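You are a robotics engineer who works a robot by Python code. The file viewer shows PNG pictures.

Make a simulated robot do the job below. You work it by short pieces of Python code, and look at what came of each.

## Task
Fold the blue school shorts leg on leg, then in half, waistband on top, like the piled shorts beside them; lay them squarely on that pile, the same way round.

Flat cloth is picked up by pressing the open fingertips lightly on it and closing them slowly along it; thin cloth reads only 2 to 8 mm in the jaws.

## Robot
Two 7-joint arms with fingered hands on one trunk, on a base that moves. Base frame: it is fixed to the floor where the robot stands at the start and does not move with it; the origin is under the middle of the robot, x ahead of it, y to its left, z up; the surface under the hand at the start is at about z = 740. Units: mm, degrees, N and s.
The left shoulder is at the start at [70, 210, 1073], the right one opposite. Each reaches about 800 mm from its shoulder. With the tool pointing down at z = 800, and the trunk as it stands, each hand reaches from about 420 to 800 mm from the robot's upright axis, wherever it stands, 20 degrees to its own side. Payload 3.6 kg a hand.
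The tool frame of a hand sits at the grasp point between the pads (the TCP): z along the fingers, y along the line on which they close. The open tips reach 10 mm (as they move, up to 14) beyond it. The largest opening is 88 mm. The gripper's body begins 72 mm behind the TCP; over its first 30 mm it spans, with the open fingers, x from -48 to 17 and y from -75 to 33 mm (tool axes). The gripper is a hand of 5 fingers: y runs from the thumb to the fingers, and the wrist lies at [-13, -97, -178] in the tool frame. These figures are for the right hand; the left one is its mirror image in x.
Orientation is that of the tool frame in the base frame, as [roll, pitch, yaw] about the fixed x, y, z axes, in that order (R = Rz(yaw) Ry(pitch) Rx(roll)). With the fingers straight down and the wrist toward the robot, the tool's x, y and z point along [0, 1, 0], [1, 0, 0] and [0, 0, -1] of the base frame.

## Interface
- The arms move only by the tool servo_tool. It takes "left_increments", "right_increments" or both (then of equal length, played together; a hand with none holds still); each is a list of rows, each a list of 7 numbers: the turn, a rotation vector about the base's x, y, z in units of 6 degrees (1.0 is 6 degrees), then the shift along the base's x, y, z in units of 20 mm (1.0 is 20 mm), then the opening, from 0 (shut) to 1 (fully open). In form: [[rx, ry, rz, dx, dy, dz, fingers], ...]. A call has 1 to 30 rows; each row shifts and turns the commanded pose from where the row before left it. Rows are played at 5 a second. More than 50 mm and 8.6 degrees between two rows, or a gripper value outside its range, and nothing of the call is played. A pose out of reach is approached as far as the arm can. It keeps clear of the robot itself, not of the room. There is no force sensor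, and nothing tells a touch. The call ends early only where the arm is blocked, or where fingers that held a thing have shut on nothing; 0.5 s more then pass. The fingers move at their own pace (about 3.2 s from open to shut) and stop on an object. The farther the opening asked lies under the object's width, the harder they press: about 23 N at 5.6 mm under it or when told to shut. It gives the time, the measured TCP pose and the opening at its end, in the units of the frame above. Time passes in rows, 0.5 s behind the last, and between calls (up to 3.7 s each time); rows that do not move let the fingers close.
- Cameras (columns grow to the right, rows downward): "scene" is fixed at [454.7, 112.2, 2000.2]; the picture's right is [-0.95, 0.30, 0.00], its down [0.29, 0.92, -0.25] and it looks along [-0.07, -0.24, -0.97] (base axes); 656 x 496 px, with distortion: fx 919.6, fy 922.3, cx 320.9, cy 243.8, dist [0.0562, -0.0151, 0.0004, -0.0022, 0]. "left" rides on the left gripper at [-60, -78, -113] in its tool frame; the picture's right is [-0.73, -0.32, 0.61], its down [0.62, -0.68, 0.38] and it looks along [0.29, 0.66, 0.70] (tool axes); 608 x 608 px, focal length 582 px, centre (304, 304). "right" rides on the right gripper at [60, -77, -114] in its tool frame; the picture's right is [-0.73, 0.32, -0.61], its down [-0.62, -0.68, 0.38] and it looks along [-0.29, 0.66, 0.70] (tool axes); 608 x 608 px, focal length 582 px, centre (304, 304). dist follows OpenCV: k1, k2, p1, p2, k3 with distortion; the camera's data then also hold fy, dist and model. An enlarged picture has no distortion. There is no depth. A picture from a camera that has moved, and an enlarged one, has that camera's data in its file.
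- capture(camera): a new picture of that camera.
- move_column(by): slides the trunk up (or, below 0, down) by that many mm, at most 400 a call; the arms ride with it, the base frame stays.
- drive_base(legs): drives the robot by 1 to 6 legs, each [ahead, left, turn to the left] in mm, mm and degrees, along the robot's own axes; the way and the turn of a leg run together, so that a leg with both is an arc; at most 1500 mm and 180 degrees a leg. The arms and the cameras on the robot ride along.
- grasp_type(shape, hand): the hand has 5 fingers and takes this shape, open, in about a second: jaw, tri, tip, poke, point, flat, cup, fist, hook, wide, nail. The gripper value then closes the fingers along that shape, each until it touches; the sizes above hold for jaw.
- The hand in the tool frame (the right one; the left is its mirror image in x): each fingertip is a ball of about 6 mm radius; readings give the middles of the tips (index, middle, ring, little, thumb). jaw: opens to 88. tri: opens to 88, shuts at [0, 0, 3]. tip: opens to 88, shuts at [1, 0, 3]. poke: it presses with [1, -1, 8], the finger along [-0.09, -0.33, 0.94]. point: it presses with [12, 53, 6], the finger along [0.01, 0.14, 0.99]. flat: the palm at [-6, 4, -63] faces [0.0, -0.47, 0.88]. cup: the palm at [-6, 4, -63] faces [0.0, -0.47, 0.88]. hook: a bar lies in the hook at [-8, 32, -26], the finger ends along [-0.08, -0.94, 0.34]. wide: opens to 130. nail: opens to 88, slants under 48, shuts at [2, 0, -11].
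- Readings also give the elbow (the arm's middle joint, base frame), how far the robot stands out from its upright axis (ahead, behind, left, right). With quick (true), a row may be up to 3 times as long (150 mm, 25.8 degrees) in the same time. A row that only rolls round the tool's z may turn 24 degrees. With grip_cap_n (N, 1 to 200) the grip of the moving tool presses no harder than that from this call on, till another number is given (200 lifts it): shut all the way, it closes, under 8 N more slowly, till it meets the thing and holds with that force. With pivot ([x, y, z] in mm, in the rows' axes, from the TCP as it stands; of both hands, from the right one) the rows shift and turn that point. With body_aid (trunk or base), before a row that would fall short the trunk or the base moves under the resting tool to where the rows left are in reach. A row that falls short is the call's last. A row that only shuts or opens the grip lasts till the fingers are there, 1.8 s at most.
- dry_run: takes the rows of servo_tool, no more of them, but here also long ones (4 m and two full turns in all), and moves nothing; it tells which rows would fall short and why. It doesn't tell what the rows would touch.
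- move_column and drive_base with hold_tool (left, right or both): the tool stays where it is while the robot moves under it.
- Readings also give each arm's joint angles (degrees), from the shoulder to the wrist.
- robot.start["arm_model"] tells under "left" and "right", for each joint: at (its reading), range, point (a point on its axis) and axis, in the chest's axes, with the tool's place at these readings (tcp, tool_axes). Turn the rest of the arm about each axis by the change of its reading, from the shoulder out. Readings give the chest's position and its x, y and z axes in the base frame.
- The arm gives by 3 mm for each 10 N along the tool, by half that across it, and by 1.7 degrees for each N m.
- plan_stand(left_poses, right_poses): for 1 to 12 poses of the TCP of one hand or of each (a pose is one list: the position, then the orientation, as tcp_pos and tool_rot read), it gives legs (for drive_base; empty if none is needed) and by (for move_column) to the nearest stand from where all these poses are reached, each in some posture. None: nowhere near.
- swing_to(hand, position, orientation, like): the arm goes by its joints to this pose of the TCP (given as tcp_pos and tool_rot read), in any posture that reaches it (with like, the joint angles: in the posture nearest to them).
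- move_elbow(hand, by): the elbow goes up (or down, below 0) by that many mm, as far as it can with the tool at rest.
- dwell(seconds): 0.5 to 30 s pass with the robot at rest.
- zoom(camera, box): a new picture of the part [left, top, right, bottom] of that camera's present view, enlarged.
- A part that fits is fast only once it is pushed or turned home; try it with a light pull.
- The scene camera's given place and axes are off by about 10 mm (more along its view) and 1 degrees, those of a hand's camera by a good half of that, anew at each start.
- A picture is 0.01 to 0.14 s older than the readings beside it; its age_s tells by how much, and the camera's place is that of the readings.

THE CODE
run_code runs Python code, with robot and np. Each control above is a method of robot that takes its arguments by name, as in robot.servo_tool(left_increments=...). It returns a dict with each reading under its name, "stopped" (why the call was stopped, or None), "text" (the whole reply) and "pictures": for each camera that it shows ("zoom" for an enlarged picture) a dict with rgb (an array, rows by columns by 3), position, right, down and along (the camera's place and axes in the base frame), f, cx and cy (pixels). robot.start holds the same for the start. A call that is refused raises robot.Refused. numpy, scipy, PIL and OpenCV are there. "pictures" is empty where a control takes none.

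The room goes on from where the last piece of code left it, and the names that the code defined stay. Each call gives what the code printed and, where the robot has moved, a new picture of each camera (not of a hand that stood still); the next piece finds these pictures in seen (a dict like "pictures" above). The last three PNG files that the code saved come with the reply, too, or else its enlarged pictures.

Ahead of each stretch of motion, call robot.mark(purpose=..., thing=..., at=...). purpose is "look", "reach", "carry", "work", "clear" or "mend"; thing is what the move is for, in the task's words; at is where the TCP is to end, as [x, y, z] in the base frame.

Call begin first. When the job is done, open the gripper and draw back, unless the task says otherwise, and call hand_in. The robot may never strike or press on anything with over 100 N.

Request:
begin()

```text
The code runs in /workdir/runs/start0.
time_s: 0.0
left_tcp_pos: [554.0, 126.5, 981.8]
left_tool_rot: [-179.8, 0.0, 90.1]
left_grip_width: 87.8
left_shape: jaw
left_fingertips: [[-5.3, 49.1, 2.4], [9.4, 50.5, 3.1], [22.6, 49.8, -0.5], [35.9, 47.2, -15.9], [-0.4, -49.2, 1.2]]
left_joint angles: [118.7, 39.7, -109.9, 107.4, 75.5, -68.3, 71.8]
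left_elbow: [297.0, 385.0, 1186.0]
right_tcp_pos: [485.7, -306.6, 1066.2]
right_tool_rot: [180.0, 0.0, 90.0]
right_grip_width: 87.8
right_shape: jaw
right_fingertips: [[5.0, 48.4, 1.9], [-9.0, 50.3, 3.3], [-22.8, 49.4, -0.3], [-36.7, 47.8, -16.2], [-0.2, -49.6, 0.5]]
right_joint angles: [-8.0, 127.3, 20.0, 113.7, 104.6, -52.8, 39.8]
right_elbow: [124.0, -448.0, 1261.0]
trunk travel left (down, up): [-608.0, 332.0]
robot x, y, heading: [0.1, -3.1, 0.1]
stands out: [620.0, 270.0, 460.0, 530.0]
chest position: [2.7, -0.6, 1072.5]
chest axes: [[1.0, 0.0, -0.0025], [0.0, 1.0, 0.0005], [0.0025, -0.0005, 1.0]]
at 0 s; pictures: scene, right, left
```

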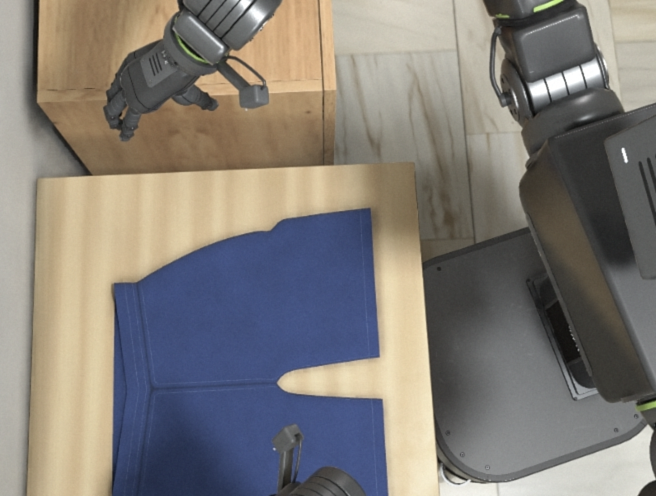

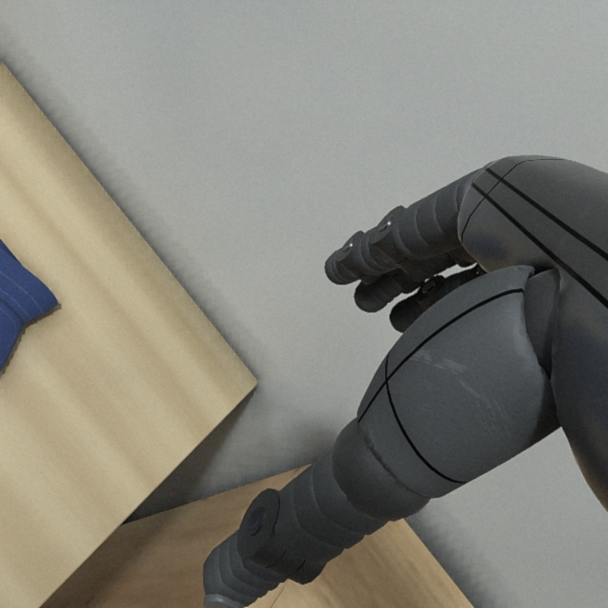

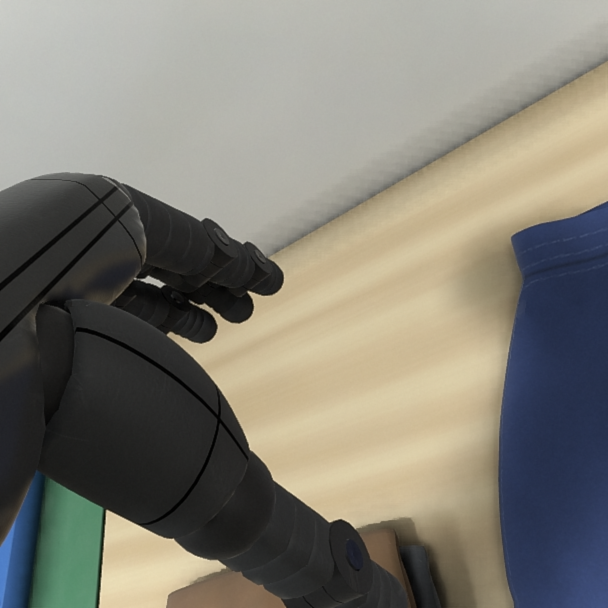

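```python
import numpy as np, cv2
from PIL import Image
print(robot.start.keys())
for k,p in robot.start['pictures'].items():
    print(k,{a:(b if a!='rgb' else b.shape) for a,b in p.items()})
print(robot.start['arm_model'])
print(robot.start['text'])
for k,p in robot.start['pictures'].items():
    im=Image.fromarray(p['rgb']); im.resize((im.width*2,im.height*2),Image.LANCZOS).save(f'{k}0.png')
```

```text
dict_keys(['stopped', 'text', 'time_s', 'left_tcp_pos', 'left_tool_rot', 'left_grip_width', 'left_shape', 'left_fingertips', 'left_joint angles', 'left_elbow', 'right_tcp_pos', 'right_tool_rot', 'right_grip_width', 'right_shape', 'right_fingertips', 'right_joint angles', 'right_elbow', 'trunk travel left (down, up)', 'robot x, y, heading', 'stands out', 'chest position', 'chest axes', 'pictures', 'arm_model'])
scene {'position': array([ 454.7,  112.2, 2000.2]), 'right': array([-0.954 ,  0.2997,  0.    ]), 'down': array([ 0.2902,  0.9236, -0.2504]), 'along': array([-0.075 , -0.2389, -0.9681]), 'f': 919.6, 'cx': 320.9, 'cy': 243.8, 'fy': 922.3, 'dist': array([ 0.0562, -0.0151,  0.0004, -0.0022,  0.    ]), 'model': 'radial', 'age_s': 0.077, 'rgb': (496, 656, 3)}
right {'position': array([ 408.5, -246.7, 1179.4]), 'right': array([ 0.3223, -0.7254,  0.6083]), 'down': array([-0.6815, -0.6237, -0.3829]), 'along': array([ 0.657 , -0.2911, -0.6953]), 'f': 581.5, 'cx': 304.0, 'cy': 304.0, 'age_s': 0.044, 'rgb': (608, 608, 3)}
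left {'position': array([ 476.7,   66.4, 1096.2]), 'right': array([-0.323 , -0.7275, -0.6054]), 'down': array([-0.6829,  0.622 , -0.3831]), 'along': array([ 0.6552,  0.2896, -0.6976]), 'f': 581.5, 'cx': 304.0, 'cy': 304.0, 'age_s': 0.032, 'rgb': (608, 608, 3)}
{'left': {'at': [118.75, 39.65, -109.91, 107.44, 75.53, -68.27, 71.82], 'range': [[-66.0, 170.0], [-23.0, 147.0], [-147.0, 147.0], [2.0, 144.0], [-164.0, 164.0], [-81.0, 81.0], [-172.0, 172.0]], 'point': [[67.3, 142.9, 0.2], [67.3, 210.9, 0.2], [129.4, 269.6, 34.4], [294.2, 385.6, 114.0], [361.5, 314.8, 113.1], [451.8, 140.2, 89.6], [485.0, 140.2, 45.7]], 'axis': [[0.0, -1.0, 0.0005], [-0.4831, 0.0005, 0.8756], [-0.6741, -0.6383, -0.3716], [0.2639, 0.2617, -0.9284], [-0.4561, 0.8819, 0.1189], [-0.7569, -0.3142, -0.573], [-0.6036, 0.0, 0.7973]], 'slides': [False, False, False, False, False, False, False], 'tcp': [549.1, 127.5, -88.0], 'tool_axes': [[-0.0018, 1.0, -0.0014], [1.0, 0.0018, 0.0022], [0.0022, -0.0014, -1.0]]}, 'right': {'at': [-7.95, 127.27, 20.02, 113.72, 104.63, -52.8, 39.82], 'range': [[-66.0, 170.0], [-23.0, 147.0], [-147.0, 147.0], [2.0, 144.0], [-164.0, 164.0], [-81.0, 81.0], [-172.0, 172.0]], 'point': [[67.3, -141.8, 0.4], [67.3, -209.7, 0.4], [74.9, -282.9, 55.7], [120.8, -447.7, 188.7], [213.8, -419.0, 196.0], [382.7, -318.0, 174.0], [416.0, -318.0, 130.2]], 'axis': [[0.0, -1.0, 0.0005], [-0.9907, 0.0001, 0.1359], [0.0823, -0.7955, 0.6004], [-0.2376, 0.5694, 0.787], [0.853, 0.5099, -0.1114], [0.5097, -0.7677, 0.3883], [0.6053, -0.0008, -0.796]], 'slides': [False, False, False, False, False, False, False], 'tcp': [480.3, -305.6, -3.5], 'tool_axes': [[0.0001, 1.0, -0.0009], [1.0, -0.0001, 0.0044], [0.0044, -0.0009, -1.0]]}}
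time_s: 0.0
left_tcp_pos: [554.0, 126.5, 981.8]
left_tool_rot: [-179.8, 0.0, 90.1]
left_grip_width: 87.8
left_shape: jaw
left_fingertips: [[-5.3, 49.1, 2.4], [9.4, 50.5, 3.1], [22.6, 49.8, -0.5], [35.9, 47.2, -15.9], [-0.4, -49.2, 1.2]]
left_joint angles: [118.7, 39.7, -109.9, 107.4, 75.5, -68.3, 71.8]
left_elbow: [297.0, 385.0, 1186.0]
right_tcp_pos: [485.7, -306.6, 1066.2]
right_tool_rot: [180.0, 0.0, 90.0]
right_grip_width: 87.8
right_shape: jaw
right_fingertips: [[5.0, 48.4, 1.9], [-9.0, 50.3, 3.3], [-22.8, 49.4, -0.3], [-36.7, 47.8, -16.2], [-0.2, -49.6, 0.5]]
right_joint angles: [-8.0, 127.3, 20.0, 113.7, 104.6, -52.8, 39.8]
right_elbow: [124.0, -448.0, 1261.0]
trunk travel left (down, up): [-608.0, 332.0]
robot x, y, heading: [0.1, -3.1, 0.1]
stands out: [620.0, 270.0, 460.0, 530.0]
chest position: [2.7, -0.6, 1072.5]
chest axes: [[1.0, 0.0, -0.0025], [0.0, 1.0, 0.0005], [0.0025, -0.0005, 1.0]]
at 0 s; pictures: scene0.png, right0.png, left0.png
```

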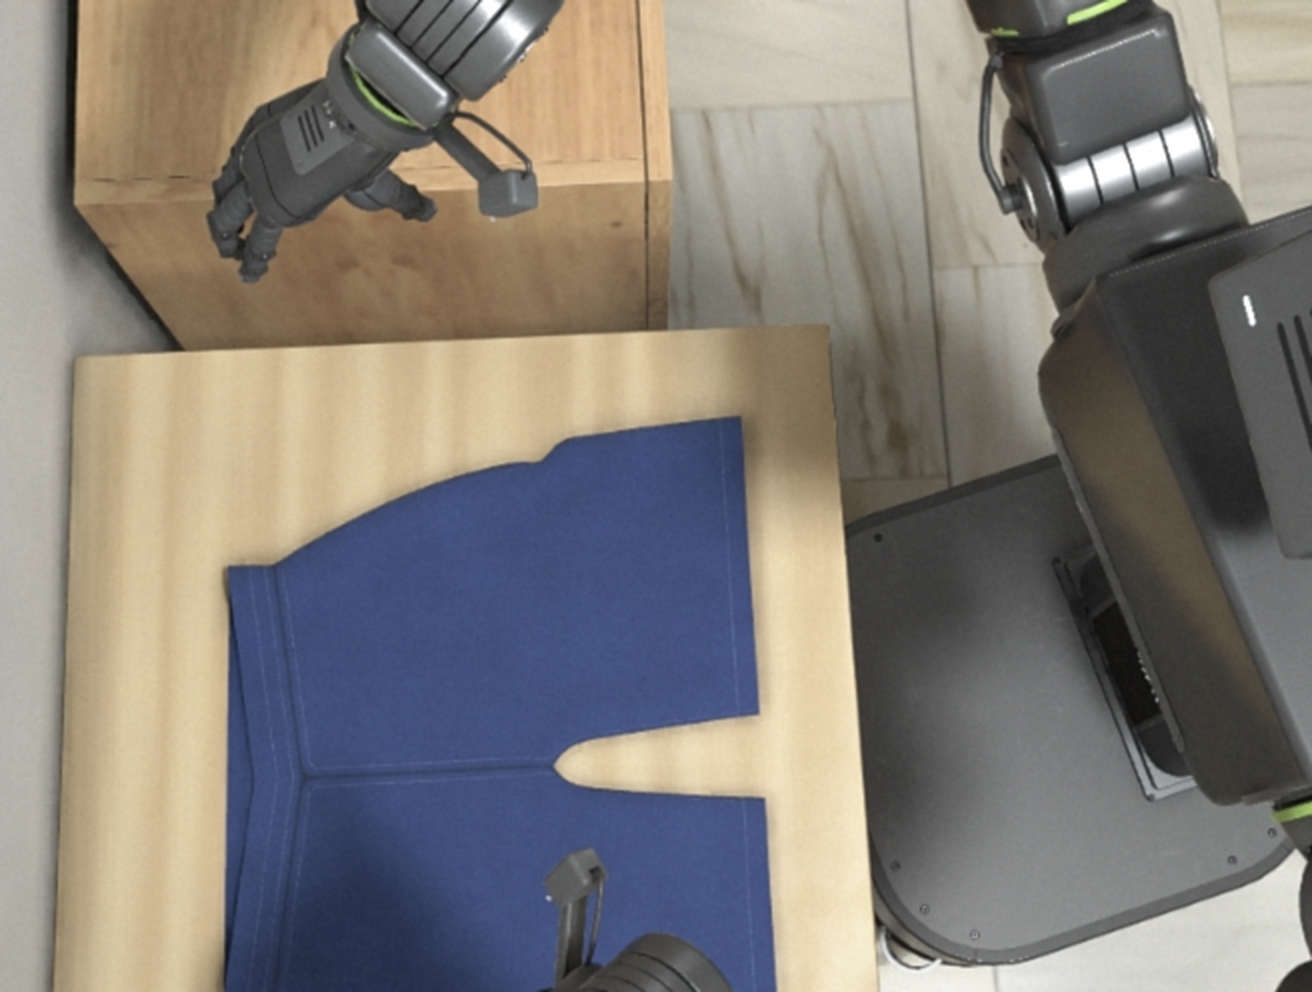

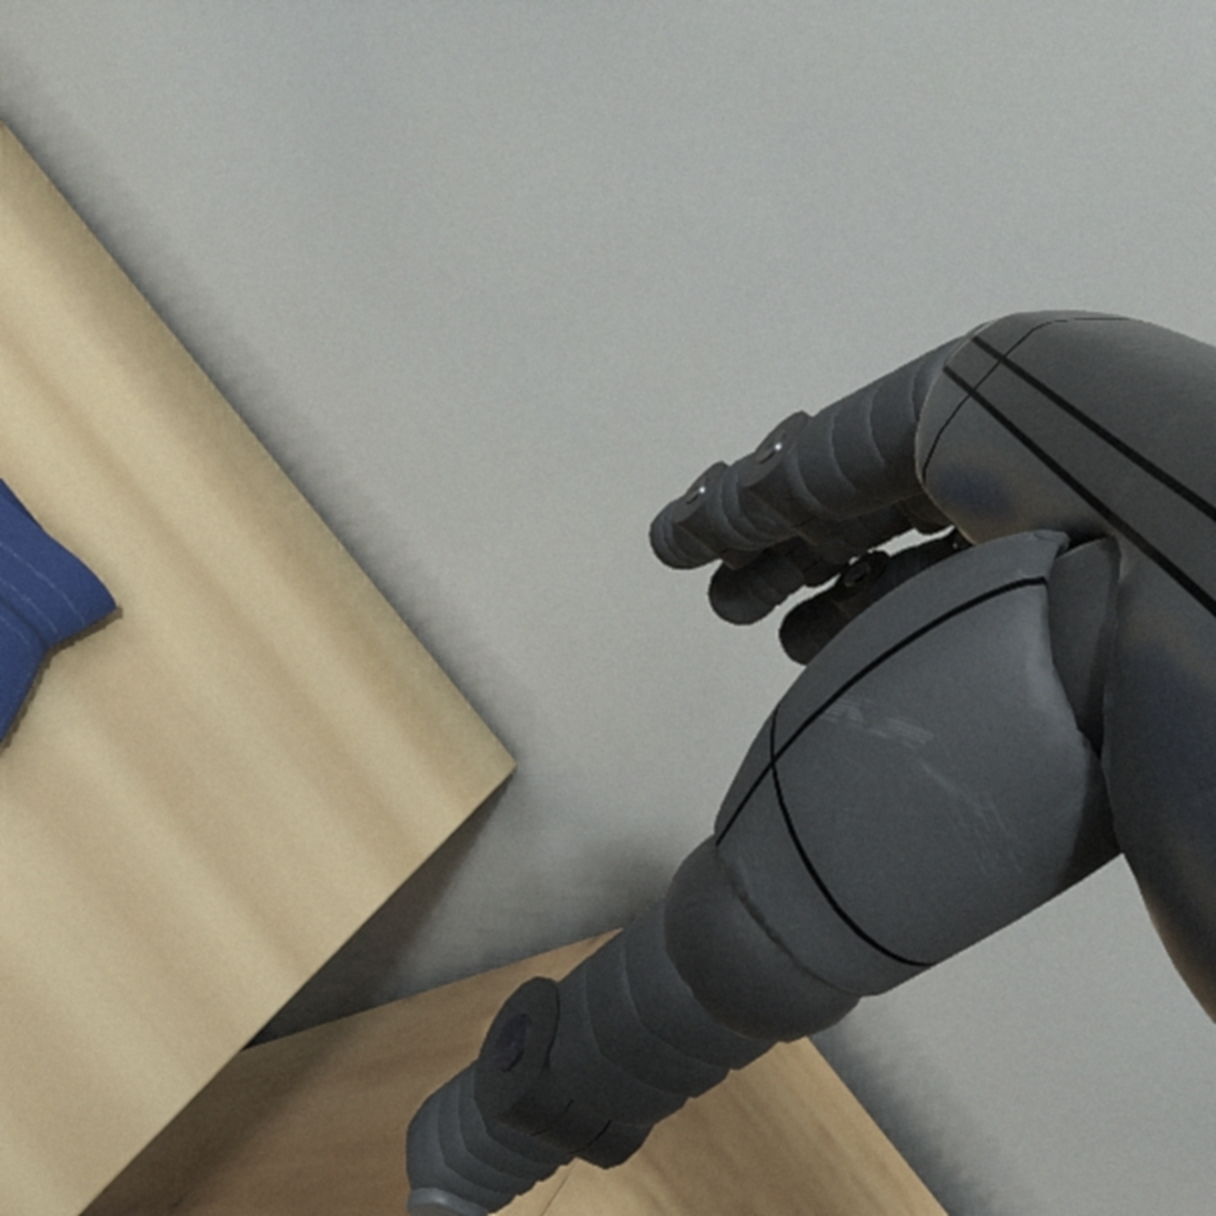

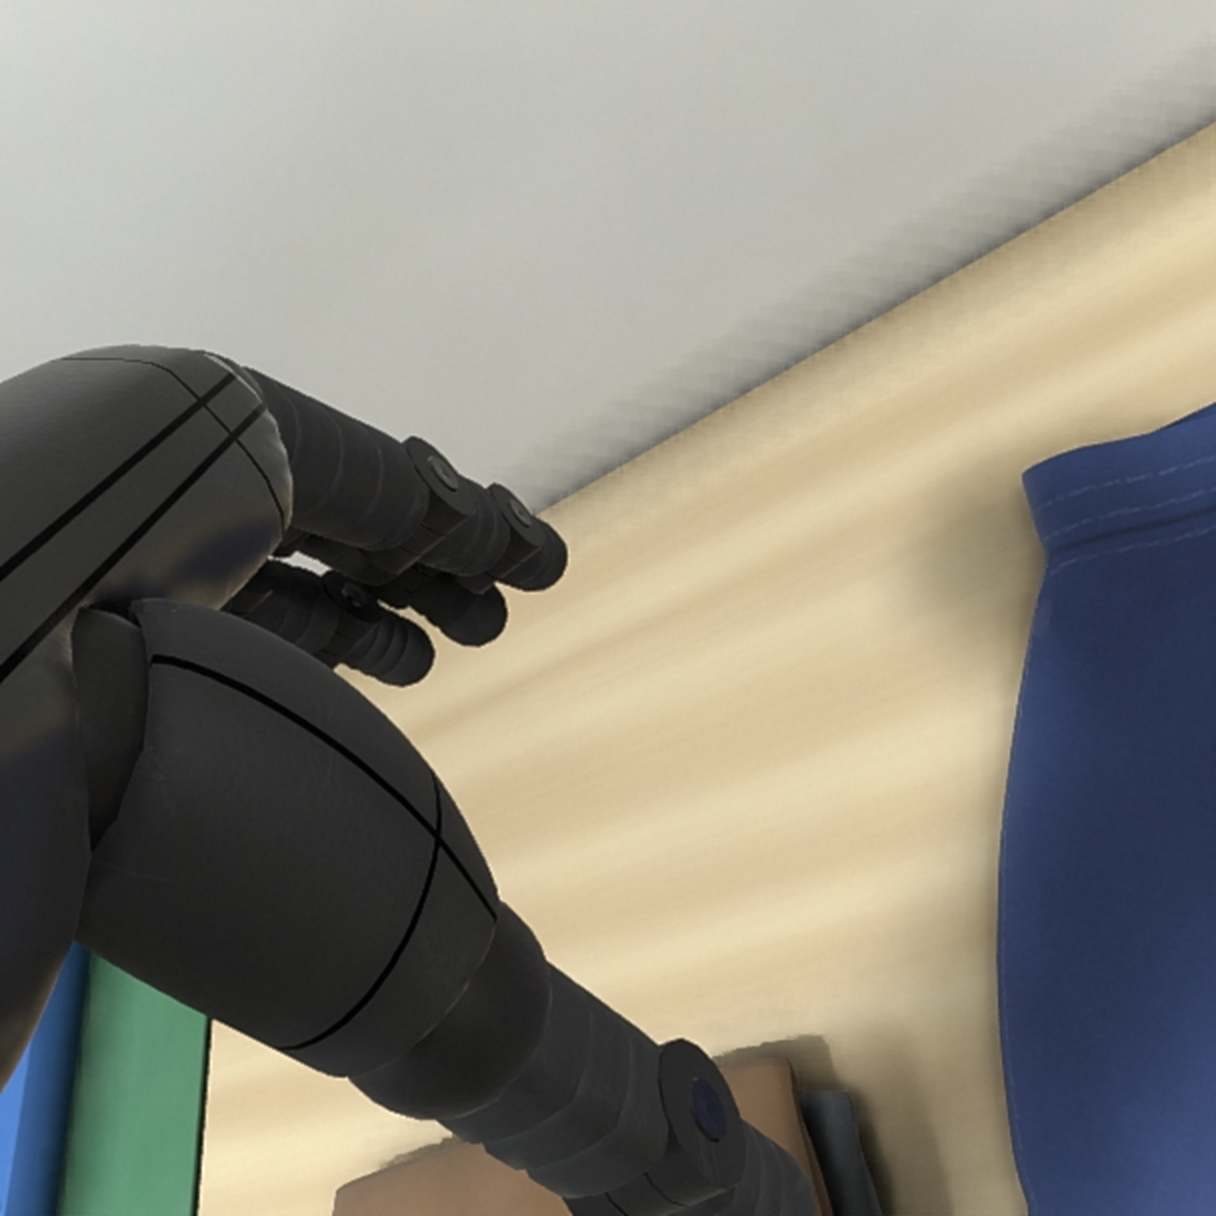

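```python
from scipy.spatial.transform import Rotation as Rot
def Kmat(p): return np.array([[p['f'],0,p['cx']],[0,p.get('fy',p['f']),p['cy']],[0,0,1.]])
def camR(p):
    R=np.array([p['right'],p['down'],p['along']],float).T
    U,S,Vt=np.linalg.svd(R); return U@Vt
def ray(p,u,v):
    d=p.get('dist',None)
    if d is not None:
        x=cv2.undistortPoints(np.array([[[u,v]]],float),Kmat(p),np.array(d,float))[0,0]
    else: x=np.array([(u-p['cx'])/p['f'],(v-p['cy'])/p.get('fy',p['f'])])
    r=camR(p)@np.array([x[0],x[1],1.]); return r/np.linalg.norm(r)
def bp(p,u,v,z=740):
    r=ray(p,u,v); o=np.array(p['position'],float); return o+r*(z-o[2])/r[2]
def proj(p,P):
    P=np.atleast_2d(np.array(P,float)); c=(P-np.array(p['position']))@camR(p)
    x=c[:,0]/c[:,2]; y=c[:,1]/c[:,2]
    d=p.get('dist',None)
    if d is not None:
        k1,k2,p1,p2,k3=d; r2=x*x+y*y; f=1+k1*r2+k2*r2**2+k3*r2**3
        x,y=x*f+2*p1*x*y+p2*(r2+2*x*x), y*f+p1*(r2+2*y*y)+2*p2*x*y
    uv=np.stack([x*p['f']+p['cx'],y*p.get('fy',p['f'])+p['cy']],1)
    uv[c[:,2]<=0]=-1e4
    return uv
def tri(obs):
    A=np.zeros((3,3));b=np.zeros(3)
    for p,u,v in obs:
        r=ray(p,u,v);M=np.eye(3)-np.outer(r,r);A+=M;b+=M@np.array(p['position'])
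    X=np.linalg.solve(A,b)
    return X,[np.round(proj(p,X)[0]-[u,v],1) for p,u,v in obs]
def top(p,z=740,xr=(150,950),yr=(-450,750),s=1.0,grid=True):
    xs=np.arange(xr[1],xr[0],-1/s); ys=np.arange(yr[1],yr[0],-1/s)
    X,Y=np.meshgrid(xs,ys,indexing='ij')
    uv=proj(p,np.stack([X.ravel(),Y.ravel(),np.full(X.size,z)],1)).reshape(X.shape+(2,)).astype(np.float32)
    im=cv2.remap(p['rgb'],uv[...,0],uv[...,1],cv2.INTER_CUBIC).copy()
    if grid:
        for x in range(int(np.ceil(xr[0]/50)*50),xr[1],50):
            r=int((xr[1]-x)*s); 
            ov=im.copy(); cv2.line(ov,(0,r),(im.shape[1],r),(255,0,0),1); im=cv2.addWeighted(ov,.3,im,.7,0); cv2.putText(im,str(x),(2,r-2),0,.4,(255,255,0),1)
        for y in range(int(np.ceil(yr[0]/50)*50),yr[1],50):
            c=int((yr[1]-y)*s); ov=im.copy(); cv2.line(ov,(c,0),(c,im.shape[0]),(255,0,0),1); im=cv2.addWeighted(ov,.3,im,.7,0); cv2.putText(im,str(y),(c+2,12),0,.4,(255,255,0),1)
    return im
def save(im,n): Image.fromarray(im).save(n)
P0=robot.start['pictures']
for k in P0: save(top(P0[k]),f'top_{k}.png')
print(tri([(P0['scene'],38,178),(P0['right'],257.5,383)]))
print(tri([(P0['scene'],114,283),(P0['right'],60,305)]))
```

```text
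(array([ 719.13535141, -426.22884928,  718.59182858]), [array([-1. , -2.7]), array([-3.9, -1.7])])
(array([ 653.23362989, -238.08642013,  727.45440811]), [array([-2.1, -1.6]), array([-4.9,  0.1])])
at 0 s; pictures: top_scene.png, top_right.png, top_left.png
```

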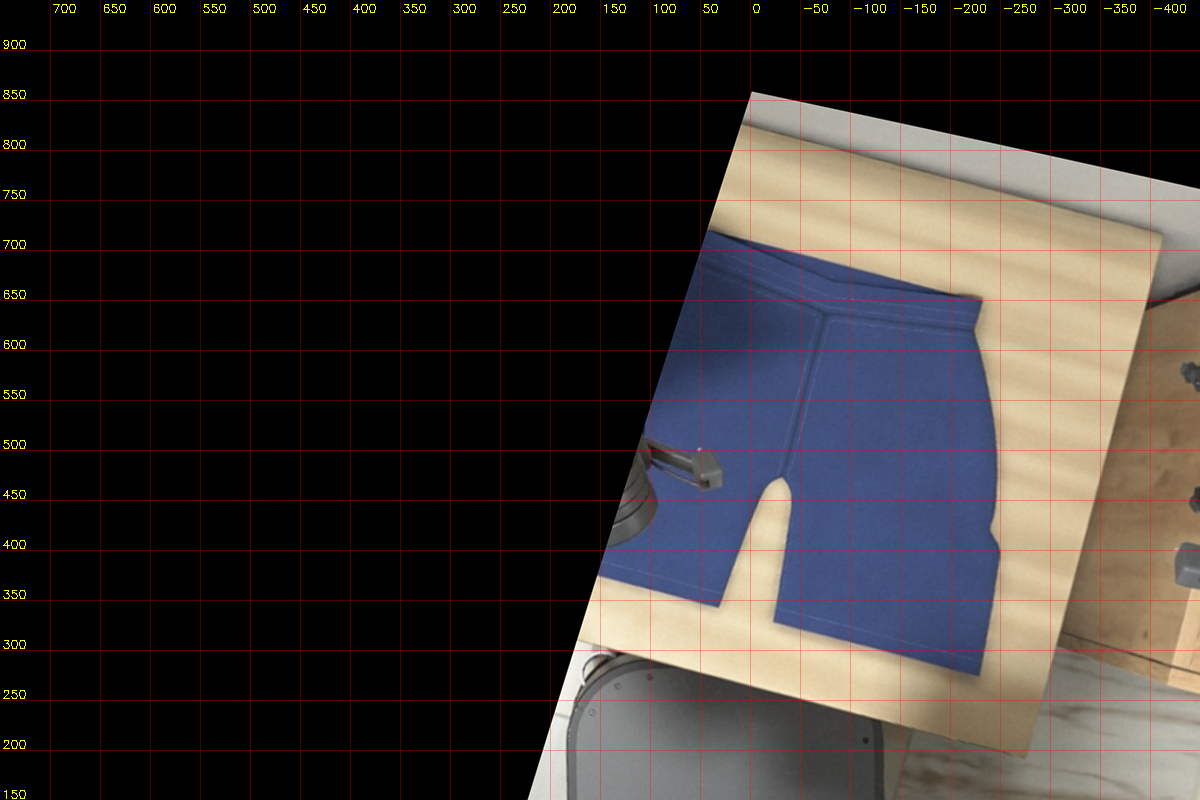

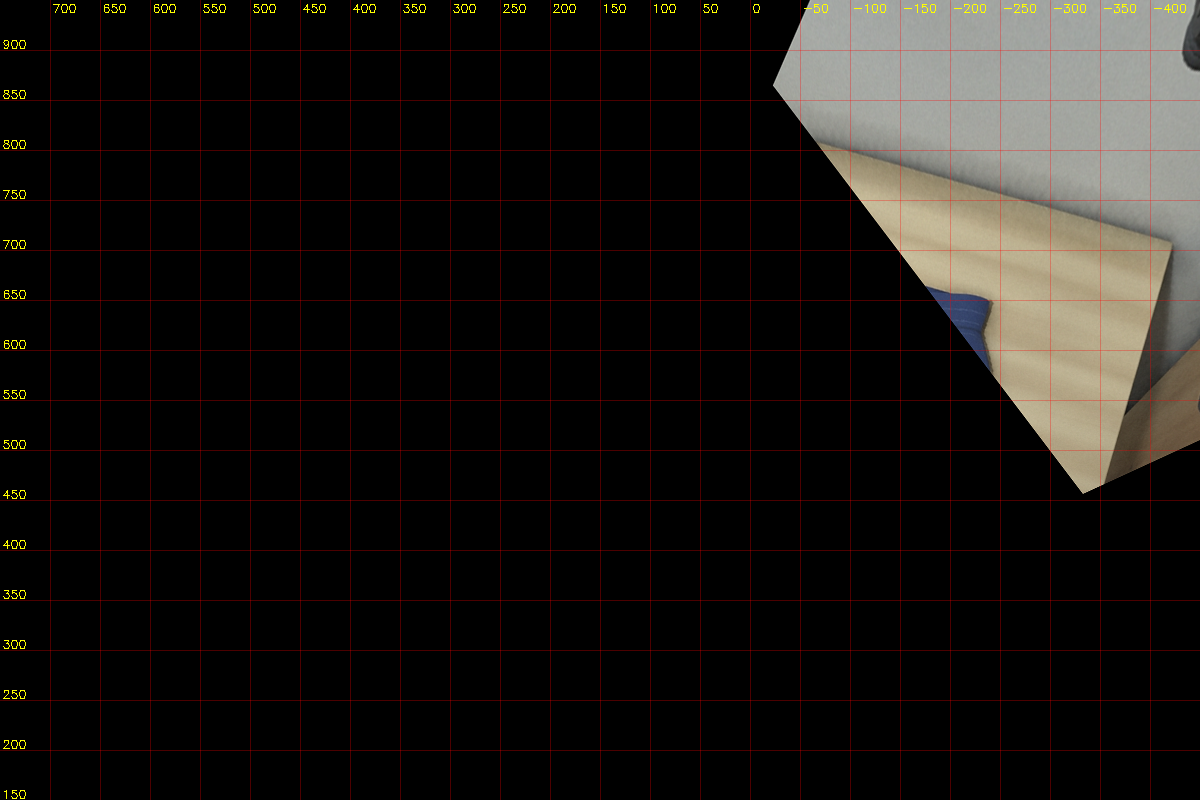

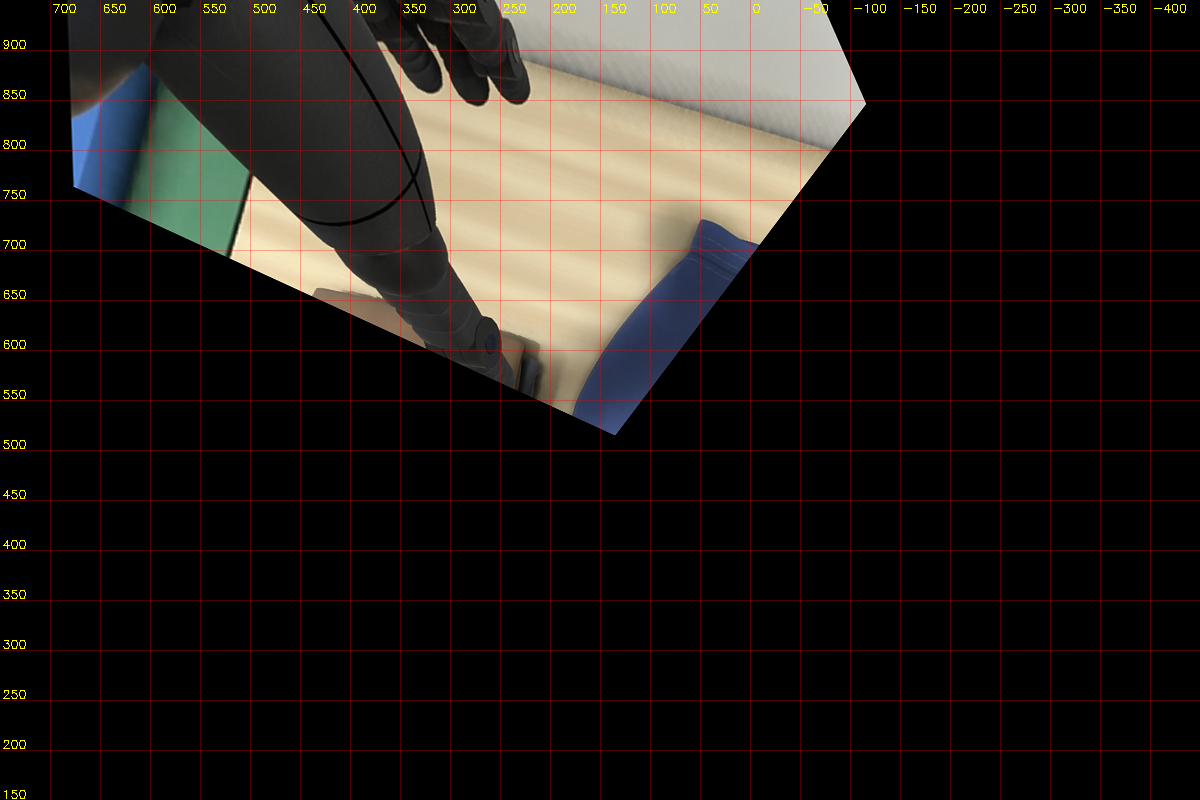

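```python
from scipy.spatial.transform import Slerp
def RPY(r): return Rot.from_euler('xyz',r,degrees=True)
st={k:v for k,v in robot.start.items()}
cmd={h:[np.array(st[h+'_tcp_pos'],float),RPY(st[h+'_tool_rot']),1.0] for h in('left','right')}
CAMT={}
for h in('left','right'):
    p=P0[h]; R=cmd[h][1].as_matrix()
    CAMT[h]=(R.T@(p['position']-cmd[h][0]),R.T@camR(p))
def fakecam(h,pos,R):
    R=R.as_matrix(); Rc=R@CAMT[h][1]
    return dict(position=np.array(pos)+R@CAMT[h][0],right=Rc[:,0],down=Rc[:,1],along=Rc[:,2],f=581.5,cx=304,cy=304)
def down(yaw,tilt=0,side=0):
    # yaw: heading of tool y (thumb->fingers) ; tilt>0: fingers point ahead (toward tool y); side>0: fingers point to the left
    return Rot.from_euler('z',yaw,degrees=True)*Rot.from_euler('x',side,degrees=True)*Rot.from_euler('y',-tilt,degrees=True)*RPY([180,0,90])
def seg(a,b,n,ease=False):
    out=[];sl=Slerp([0,1],Rot.concatenate([a[1],b[1]]))
    for i in range(1,n+1):
        t=i/n
        if ease: t=t*t*(3-2*t)*0.6+0.4*t
        out.append([a[0]+(np.array(b[0])-a[0])*t,sl(t),a[2]+(b[2]-a[2])*t])
    return out
def nrows(a,b,v=35,w=7): return int(max(1,np.ceil(np.linalg.norm(np.array(b[0])-a[0])/v),np.ceil(np.degrees((b[1]*a[1].inv()).magnitude())/w)))
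def rows(a,poses):
    out=[]
    for b in poses:
        out.append([*(np.degrees((b[1]*a[1].inv()).as_rotvec())/6),*((np.array(b[0])-a[0])/20),float(np.clip(b[2],0,1))]); a=b
    return [[float(x) for x in r] for r in out]
def show(r):
    for h in('left','right'):
        print(h,r[h+'_tcp_pos'],r[h+'_tool_rot'],'grip',r[h+'_grip_width'],'q',r[h+'_joint angles'],'elb',r[h+'_elbow'],'err',np.round(np.array(r[h+'_tcp_pos'])-cmd[h][0],1))
    print('t',r['time_s'],'stopped',r['stopped'],'chest',r['chest position'],'base',r['robot x, y, heading'])
def play(left=None,right=None,dry=False,**kw):
    global st
    a={}
    if left: a['left_increments']=rows(cmd['left'],left)
    if right: a['right_increments']=rows(cmd['right'],right)
    if dry:
        r=robot.dry_run(**a); print(r['text']); return r
    r=robot.servo_tool(**a,**kw); st=r
    if left: cmd['left']=[np.array(left[-1][0],float),left[-1][1],left[-1][2]]
    if right: cmd['right']=[np.array(right[-1][0],float),right[-1][1],right[-1][2]]
    show(r); 
    if r['stopped']: print(r['text'])
    return r
U=np.array([0.967,-0.253,0]);V=np.array([0.253,0.967,0])
def T(u,v,z=740): return u*U+v*V+np.array([0,0,z])
pile=[T(530,370,770),T(530,590,770),T(340,590,770),T(340,370,770),T(322,327)]
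for pos,R in [((370,330,1030),down(0)),((400,300,1030),down(10,-15)),((430,280,1030),down(20,-20)),((400,330,1050),down(0,-15)),((430,320,1050),down(15,-20))]:
    print(pos,np.round(proj(fakecam('left',pos,R),pile)).tolist())
    b=[np.array(pos,float),R,1.]
    play(left=seg(cmd['left'],b,nrows(cmd['left'],b)),dry=True)
```

```text
(370, 330, 1030) [[509.0, 178.0], [290.0, 300.0], [319.0, 502.0], [612.0, 399.0], [713.0, 415.0]]
left hand would fall short: row 7, 8 (row 7: joint 1, 6 at its end (1 is at the shoulder); short by 3.0 mm and 0.0 degrees; another posture of the arm reaches the last pose; with body_aid the robot looks for a place from which the rows are in reach)
left fingertips at the last pose, as now bent (base frame): [[418.0, 325.0, 1028.0], [419.0, 339.0, 1027.0], [419.0, 353.0, 1030.0], [417.0, 366.0, 1046.0], [319.0, 330.0, 1029.0]]
(400, 300, 1030) [[474.0, 120.0], [231.0, 217.0], [251.0, 431.0], [537.0, 378.0], [622.0, 398.0]]
every row is in reach
left fingertips at the last pose, as now bent (base frame): [[446.0, 304.0, 1016.0], [444.0, 318.0, 1015.0], [442.0, 332.0, 1018.0], [442.0, 345.0, 1034.0], [351.0, 292.0, 1043.0]]
(430, 280, 1030) [[490.0, 128.0], [225.0, 182.0], [222.0, 406.0], [506.0, 408.0], [584.0, 436.0]]
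every row is in reach
left fingertips at the last pose, as now bent (base frame): [[473.0, 291.0, 1012.0], [469.0, 305.0, 1011.0], [465.0, 318.0, 1013.0], [464.0, 332.0, 1029.0], [384.0, 264.0, 1046.0]]
(400, 330, 1050) [[463.0, 123.0], [240.0, 251.0], [294.0, 455.0], [571.0, 350.0], [655.0, 357.0]]
left hand would fall short: row 8 (row 8: joint 1, 3, 6 at its end (1 is at the shoulder); short by 10.0 mm and 1.0 degrees; another posture of the arm reaches the last pose; with body_aid the robot looks for a place from which the rows are in reach)
left fingertips at the last pose, as now bent (base frame): [[446.0, 325.0, 1036.0], [447.0, 339.0, 1035.0], [448.0, 353.0, 1038.0], [450.0, 366.0, 1053.0], [351.0, 330.0, 1062.0]]
(430, 320, 1050) [[526.0, 114.0], [260.0, 191.0], [276.0, 412.0], [572.0, 385.0], [651.0, 407.0]]
every row is in reach
left fingertips at the last pose, as now bent (base frame): [[474.0, 327.0, 1032.0], [471.0, 341.0, 1030.0], [468.0, 355.0, 1033.0], [469.0, 368.0, 1049.0], [383.0, 308.0, 1066.0]]
at 0 s; pictures: scene
```

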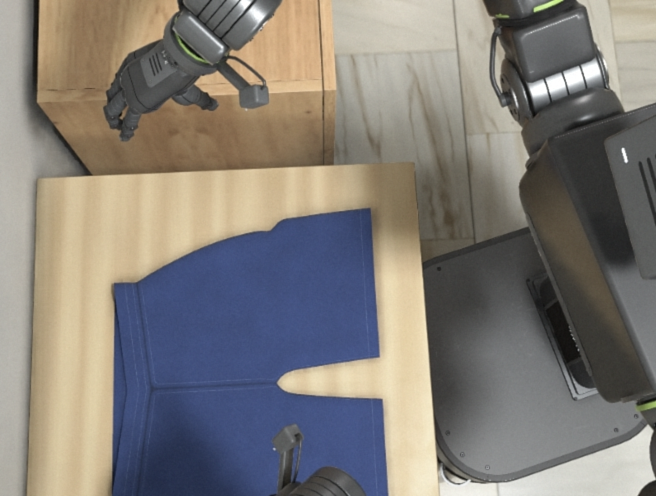

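```python
pos,R=(420,335,1040),down(18,-17)
print(np.round(proj(fakecam('left',pos,R),pile)).tolist())
b=[np.array(pos,float),R,1.]
path=seg(cmd['left'],b,9,True)
r=play(left=path,dry=True)
if 'every row' in r['text']:
    robot.mark(purpose='look',thing='pile of shorts',at=list(map(float,pos)))
    r=play(left=path)
    P1=r['pictures']; print(P1.keys())
```

```text
[[572.0, 102.0], [291.0, 173.0], [294.0, 398.0], [606.0, 385.0], [691.0, 414.0]]
left hand would fall short: row 9 (row 9: joint 3, 6 at its end (1 is at the shoulder); short by 11.0 mm and 1.0 degrees; another posture of the arm reaches the last pose; with body_aid the robot looks for a place from which the rows are in reach)
left fingertips at the last pose, as now bent (base frame): [[465.0, 345.0, 1024.0], [461.0, 359.0, 1023.0], [457.0, 372.0, 1026.0], [456.0, 386.0, 1042.0], [373.0, 321.0, 1054.0]]
at 0 s; pictures: scene
```

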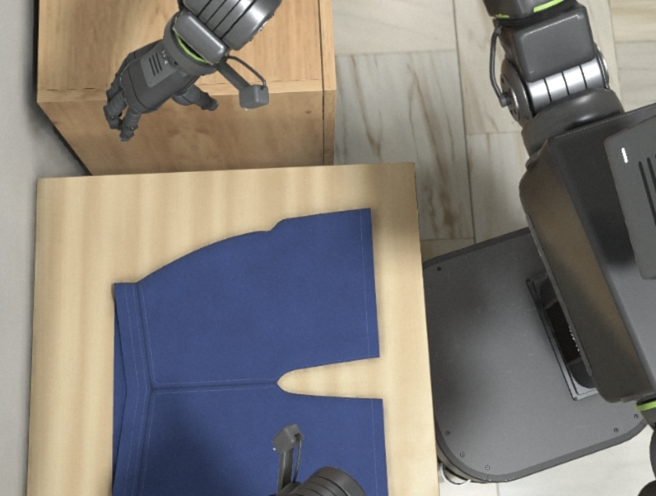

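```python
pos,R=(430,320,1045),down(15,-19)
b=[np.array(pos,float),R,1.]
path=seg(cmd['left'],b,9,True)
r=play(left=path,dry=True)
if 'every row' in r['text']:
    robot.mark(purpose='look',thing='pile of shorts',at=list(map(float,pos)))
    r=play(left=path)
    P1=r['pictures']; print(P1.keys())
```

```text
every row is in reach
left fingertips at the last pose, as now bent (base frame): [[474.0, 328.0, 1028.0], [471.0, 341.0, 1027.0], [469.0, 355.0, 1029.0], [469.0, 368.0, 1045.0], [383.0, 308.0, 1061.0]]
left [428.9, 320.5, 1045.8] [-161.3, 0.2, 104.9] grip 87.8 q [162.9, 62.1, -145.4, 112.5, 106.2, -81.0, 51.4] elb [139.0, 474.0, 1217.0] err [-1.1  0.5  0.8]
right [485.9, -306.2, 1066.6] [-179.9, 0.0, 90.0] grip 87.8 q [-8.2, 127.3, 20.1, 113.5, 104.7, -52.7, 39.7] elb [125.0, -448.0, 1261.0] err [0.2 0.4 0.4]
t 3.0 stopped None chest [2.1, 0.1, 1073.0] base [0.1, -3.1, 0.1]
dict_keys([])
at 3 s; pictures: scene, left
```

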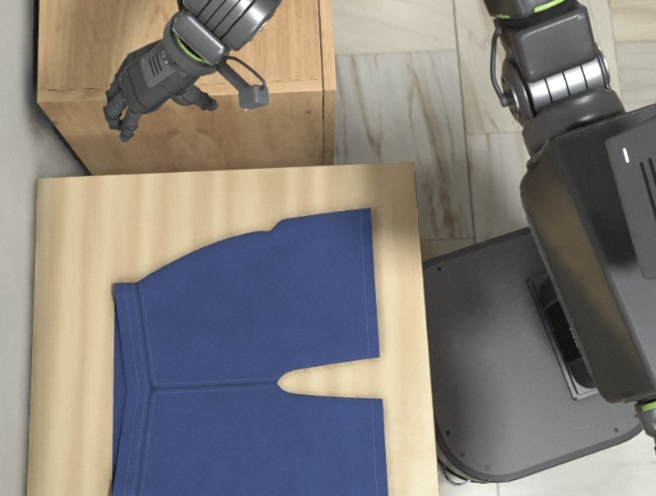

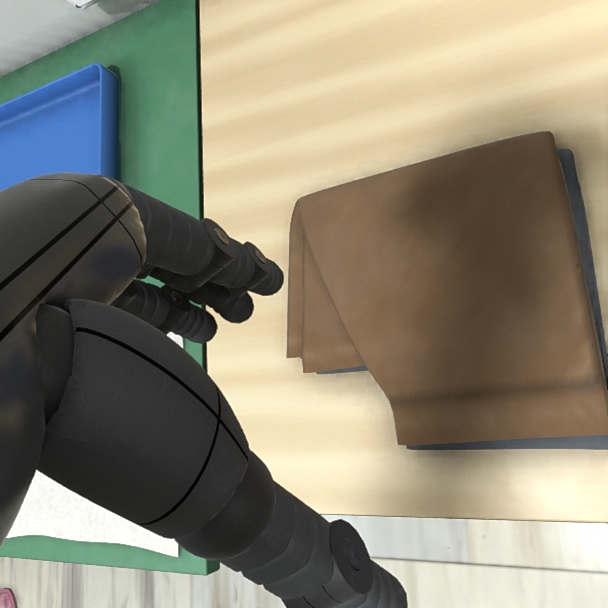

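```python
P1=dict(seen)
z=robot.zoom(camera='left',box=[268,110,608,470]); Z1=z['pictures']['zoom']; print(Z1['rgb'].shape)
save(Z1['rgb'],'z1.png')
save(top(P1['left'],z=760,xr=(300,750),yr=(130,600),s=2),'t1.png')
print(tri([(P0['left'],168,596),(P1['left'],298,199)]))
print(tri([(P0['left'],393,529),(P1['left'],551,132)]))
print(tri([(P0['left'],425,546),(P1['left'],571,150)]))
```

```text
(608, 608, 3)
(array([647.41598668, 409.26619613, 762.76844671]), [array([1.4, 2.1]), array([-1.2, -1.8])])
(array([595.48624511, 214.8545504 , 761.73661368]), [array([3.1, 3.8]), array([-2.2, -3.3])])
(array([582.70169509, 207.46061605, 745.23876328]), [array([2.8, 3.3]), array([-2. , -2.7])])
at 3 s; pictures: z1.png, t1.png
```

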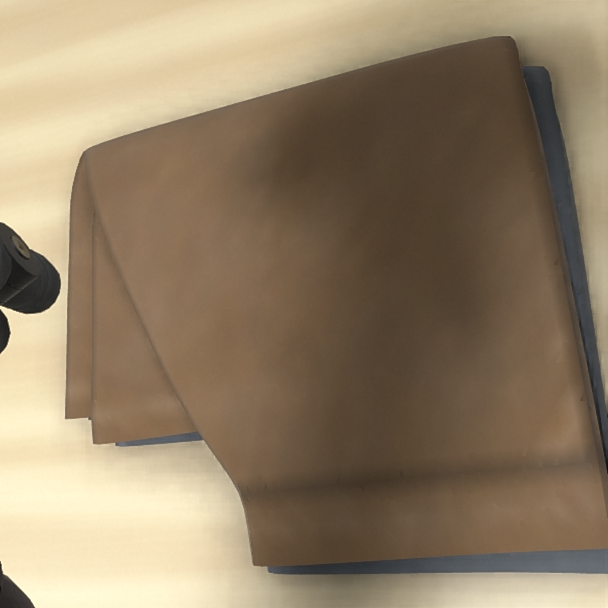

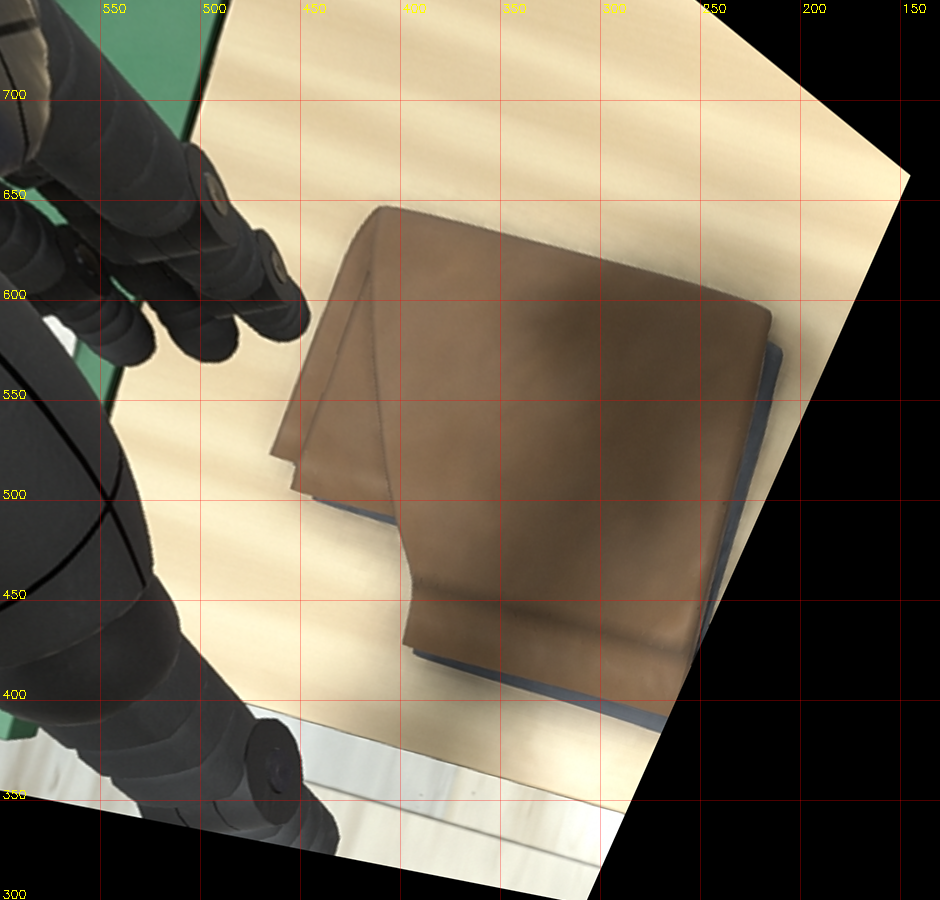

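```python
S0=P1['scene']
for i,b in enumerate([[90,230,230,370],[250,180,400,330],[250,310,400,460]]):
    z=robot.zoom(camera='scene',box=b)['pictures']['zoom']; save(z['rgb'],f'zs{i}.png')
def uv(P): P=np.array(P); return np.round([P@U,P@V,P[2]],1)
for n,(a,b) in dict(Wr=(114,283),Wr2=(138,282),Hr=(370.5,208),Hri=(379.5,357),Hli=(382.5,399),crotch=(277,383),cw=(152,387),notch=(270,230),tc1=(38,178),tc2=(414.5,162),tn=(439,495),tf=(27,495)).items():
    X=bp(S0,a,b); print(n,np.round(X,1),uv(X))
print(uv(bp(P0['right'],60,305)),uv(bp(P0['right'],257.5,383)),uv(bp(P0['left'],511.5,236)))
```

```text
Wr [ 649.1 -231.5  740. ] [686.2 -59.7 740. ]
Wr2 [ 617.  -222.9  740. ] [653.  -59.4 740. ]
Hr [ 273.6 -227.8  740. ] [ 322.2 -151.1  740. ]
Hri [328.3 -22.2 740. ] [323.   61.6 740. ]
Hli [342.2  32.8 740. ] [322.7 118.3 740. ]
crotch [472.4 -30.6 740. ] [464.5  89.9 740. ]
cw [635.2 -76.7 740. ] [633.6  86.6 740. ]
notch [ 420.  -239.7  740. ] [ 466.7 -125.5  740. ]
tc1 [ 714.3 -412.8  740. ] [ 795.1 -218.5  740. ]
tc2 [ 191.1 -274.5  740. ] [ 254.3 -217.1  740. ]
tn [310.5 172.8 740. ] [256.6 245.7 740. ]
tf [825.1   9.1 740. ] [795.6 217.5 740. ]
[688.6 -68.9 740. ] [ 789.4 -229.6  740. ] [694.3 232.2 740. ]
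at 3 s; pictures: zs0.png, zs1.png, zs2.png
```

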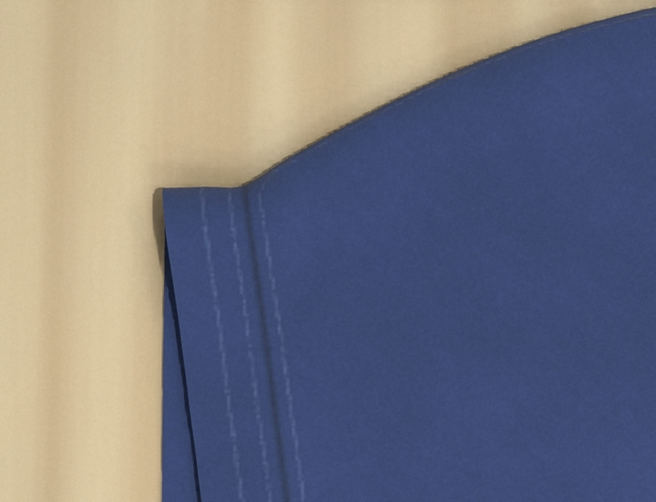

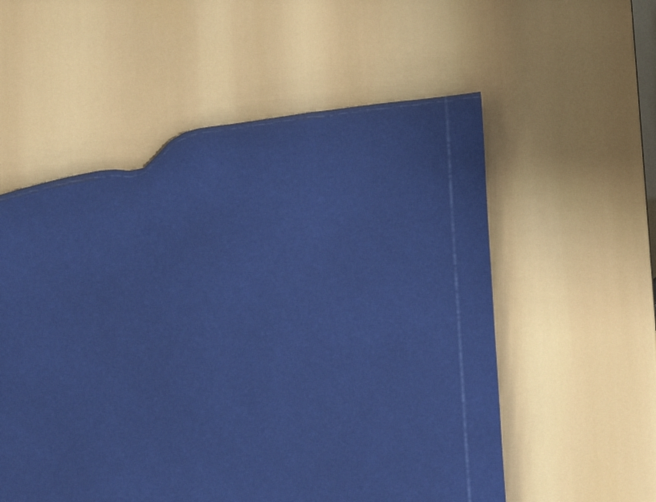

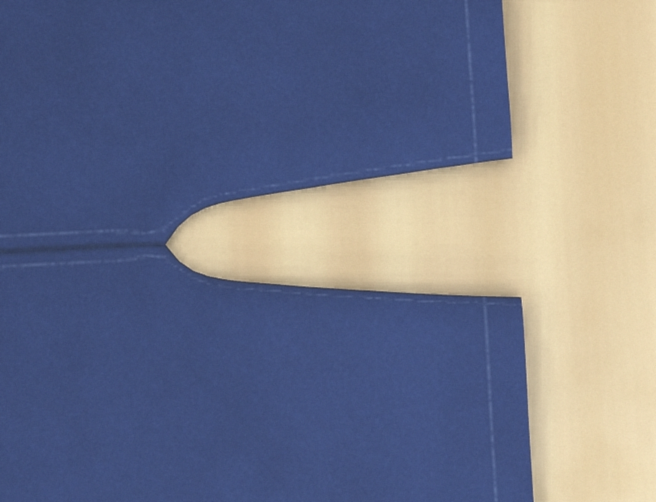

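```python
from scipy.optimize import least_squares
AM=robot.start['arm_model']
def fk(h,q,full=False):
    m=AM[h]; R=np.eye(3); t=np.zeros(3); pts=[]
    for i in range(7):
        a=np.array(m['axis'][i]); a=a/np.linalg.norm(a); p=np.array(m['point'][i])
        pts.append(R@p+t)
        th=np.radians(q[i]-m['at'][i]); K=np.array([[0,-a[2],a[1]],[a[2],0,-a[0]],[-a[1],a[0],0]])
        Ri=np.eye(3)+np.sin(th)*K+(1-np.cos(th))*K@K
        t=t+R@(p-Ri@p); R=R@Ri
    P=R@np.array(m['tcp'])+t; Rt=R@np.array(m['tool_axes']).T
    return (P,Rt,pts) if full else (P,Rt)
print(fk('left',st['left_joint angles']), np.array(st['left_tcp_pos'])-st['chest position'], RPY(st['left_tool_rot']).as_matrix())
def ik(h,pos,R,chest,q0,wq=0.02,margin=3):
    # chest=(x,y,z,heading)
    Rz=Rot.from_euler('z',chest[3],degrees=True).as_matrix()
    p=Rz.T@(np.array(pos)-np.array(chest[:3])); Rd=Rz.T@R.as_matrix()
    rg=np.array(AM[h]['range']); lo=rg[:,0]+margin; hi=rg[:,1]-margin
    def f(q):
        P,Rt=fk(h,q); E=Rt@Rd.T
        return np.r_[P-p,150*(E-np.eye(3)).ravel(),wq*(q-q0)]
    s=least_squares(f,np.clip(q0,lo+.1,hi-.1),bounds=(lo,hi),max_nfev=60)
    P,Rt,pts=fk(h,s.x,True)
    return s.x,np.linalg.norm(s.fun[:12]),[Rz@x+chest[:3] for x in pts]
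for h in ('left','right'):
    pts=fk(h,AM[h]['at'],True)[2]; print(np.linalg.norm(pts[3]-pts[1]),np.linalg.norm(pts[5]-pts[3]), np.array(AM[h]['tool_axes'])@(pts[5]-AM[h]['tcp']))
    print(np.round(fk(h,[0,0,0,2,0,0,0],True)[2]))
```

```text
(array([424.1000187 , 321.10180172, -25.50028982]), array([[-0.25596859,  0.91694765, -0.30609981],
       [ 0.96667544,  0.24119098, -0.08584993],
       [-0.00488662, -0.31787102, -0.9481242 ]])) [426.8 320.4 -27.2] [[-0.25713123  0.91564912 -0.30898255]
 [ 0.96637019  0.24247731 -0.08563532]
 [-0.00349065 -0.32061104 -0.94720451]]
308.1462964242796 292.66752467603925 [  12.6265   -96.88642 -177.83184]
[[  67.  143.    0.]
 [  67.  211.    0.]
 [  68.  211.  -92.]
 [  97.  211. -307.]
 [  72.  211. -401.]
 [  79.  211. -599.]
 [  81.  211. -654.]]
308.1608995313974 292.62568239988775 [ -12.56951  -96.81776 -177.91828]
[[  67. -142.    0.]
 [  67. -210.    0.]
 [  68. -210.  -92.]
 [  97. -210. -306.]
 [  72. -210. -400.]
 [  79. -210. -598.]
 [  81. -210. -653.]]
at 3 s; pictures: none, as the robot has not moved
```

```python
import itertools,time
TH=-14.67
def ori(head,lean=0,roll=0):
    # table frame: head=heading of tool y; lean>0 fingers point away (+u); roll>0 fingers point to +v
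    return Rot.from_euler('z',TH,degrees=True)*Rot.from_euler('x',roll,degrees=True)*Rot.from_euler('y',-lean,degrees=True)*down(head)
def segd(a,b,c,d):
    t=np.linspace(0,1,12)[:,None]; A=a+(b-a)*t; B=c+(d-c)*t
    return np.min(np.linalg.norm(A[:,None]-B[None],axis=2))
def arc(u,r,s,hf=0.8): 
    return T(u,88-r*np.cos(np.pi*s),750+hf*r*np.sin(np.pi*s))
Q0={'left':np.array([20,80,-20,100,-90,-50,0.]),'right':np.array([20,80,20,100,90,-50,0.])}
print(np.round(fk('left',[-8,127,20,113,104,-52,40],True)[2]),np.round(fk('left',[-8,127,-20,113,-104,-52,-40],True)[2]))
print(fk('left',[-8,127,-20,113,-104,-52,-40]),fk('left',[-8,127,-20,113,-104,52,-40]))
print(bp(S0,520,185,1100),bp(S0,612,398,1100),bp(S0,528,280,300),bp(S0,574,398,300),bp(S0,425,262,250),bp(S0,437,440,250))
```

```text
[[ 67. 143.   0.]
 [ 67. 211.   0.]
 [ 75. 284.  55.]
 [121. 450. 187.]
 [214. 422. 195.]
 [384. 323. 175.]
 [418. 323. 132.]] [[ 67. 143.   0.]
 [ 67. 211.   0.]
 [ 75. 284.  55.]
 [119. 462. 171.]
 [205. 474. 127.]
 [361. 450.   8.]
 [402. 414.  13.]]
(array([491.99678523, 299.84879484,  46.03010107]), array([[-0.12604726,  0.97209799,  0.19785234],
       [-0.2686675 ,  0.15854112, -0.95009905],
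       [-0.95495291, -0.17291121,  0.2411909 ]])) (array([ 427.63230589,  529.34032038, -166.64531215]), array([[-0.92676094, -0.09860336,  0.36249035],
       [-0.14413692,  0.98442286, -0.10072466],
       [-0.3469062 , -0.14559224, -0.92653229]]))
[ 171.28880948 -107.97072334 1100.        ] [ 162.8554337   120.25723584 1100.        ] [ -28.98158583 -123.08371933  300.        ] [-30.77509252 107.09805454 300.        ] [ 135.80626251 -223.70258559  250.        ] [225.56410393 103.18949075 250.        ]
at 3 s; pictures: none, as the robot has not moved
```

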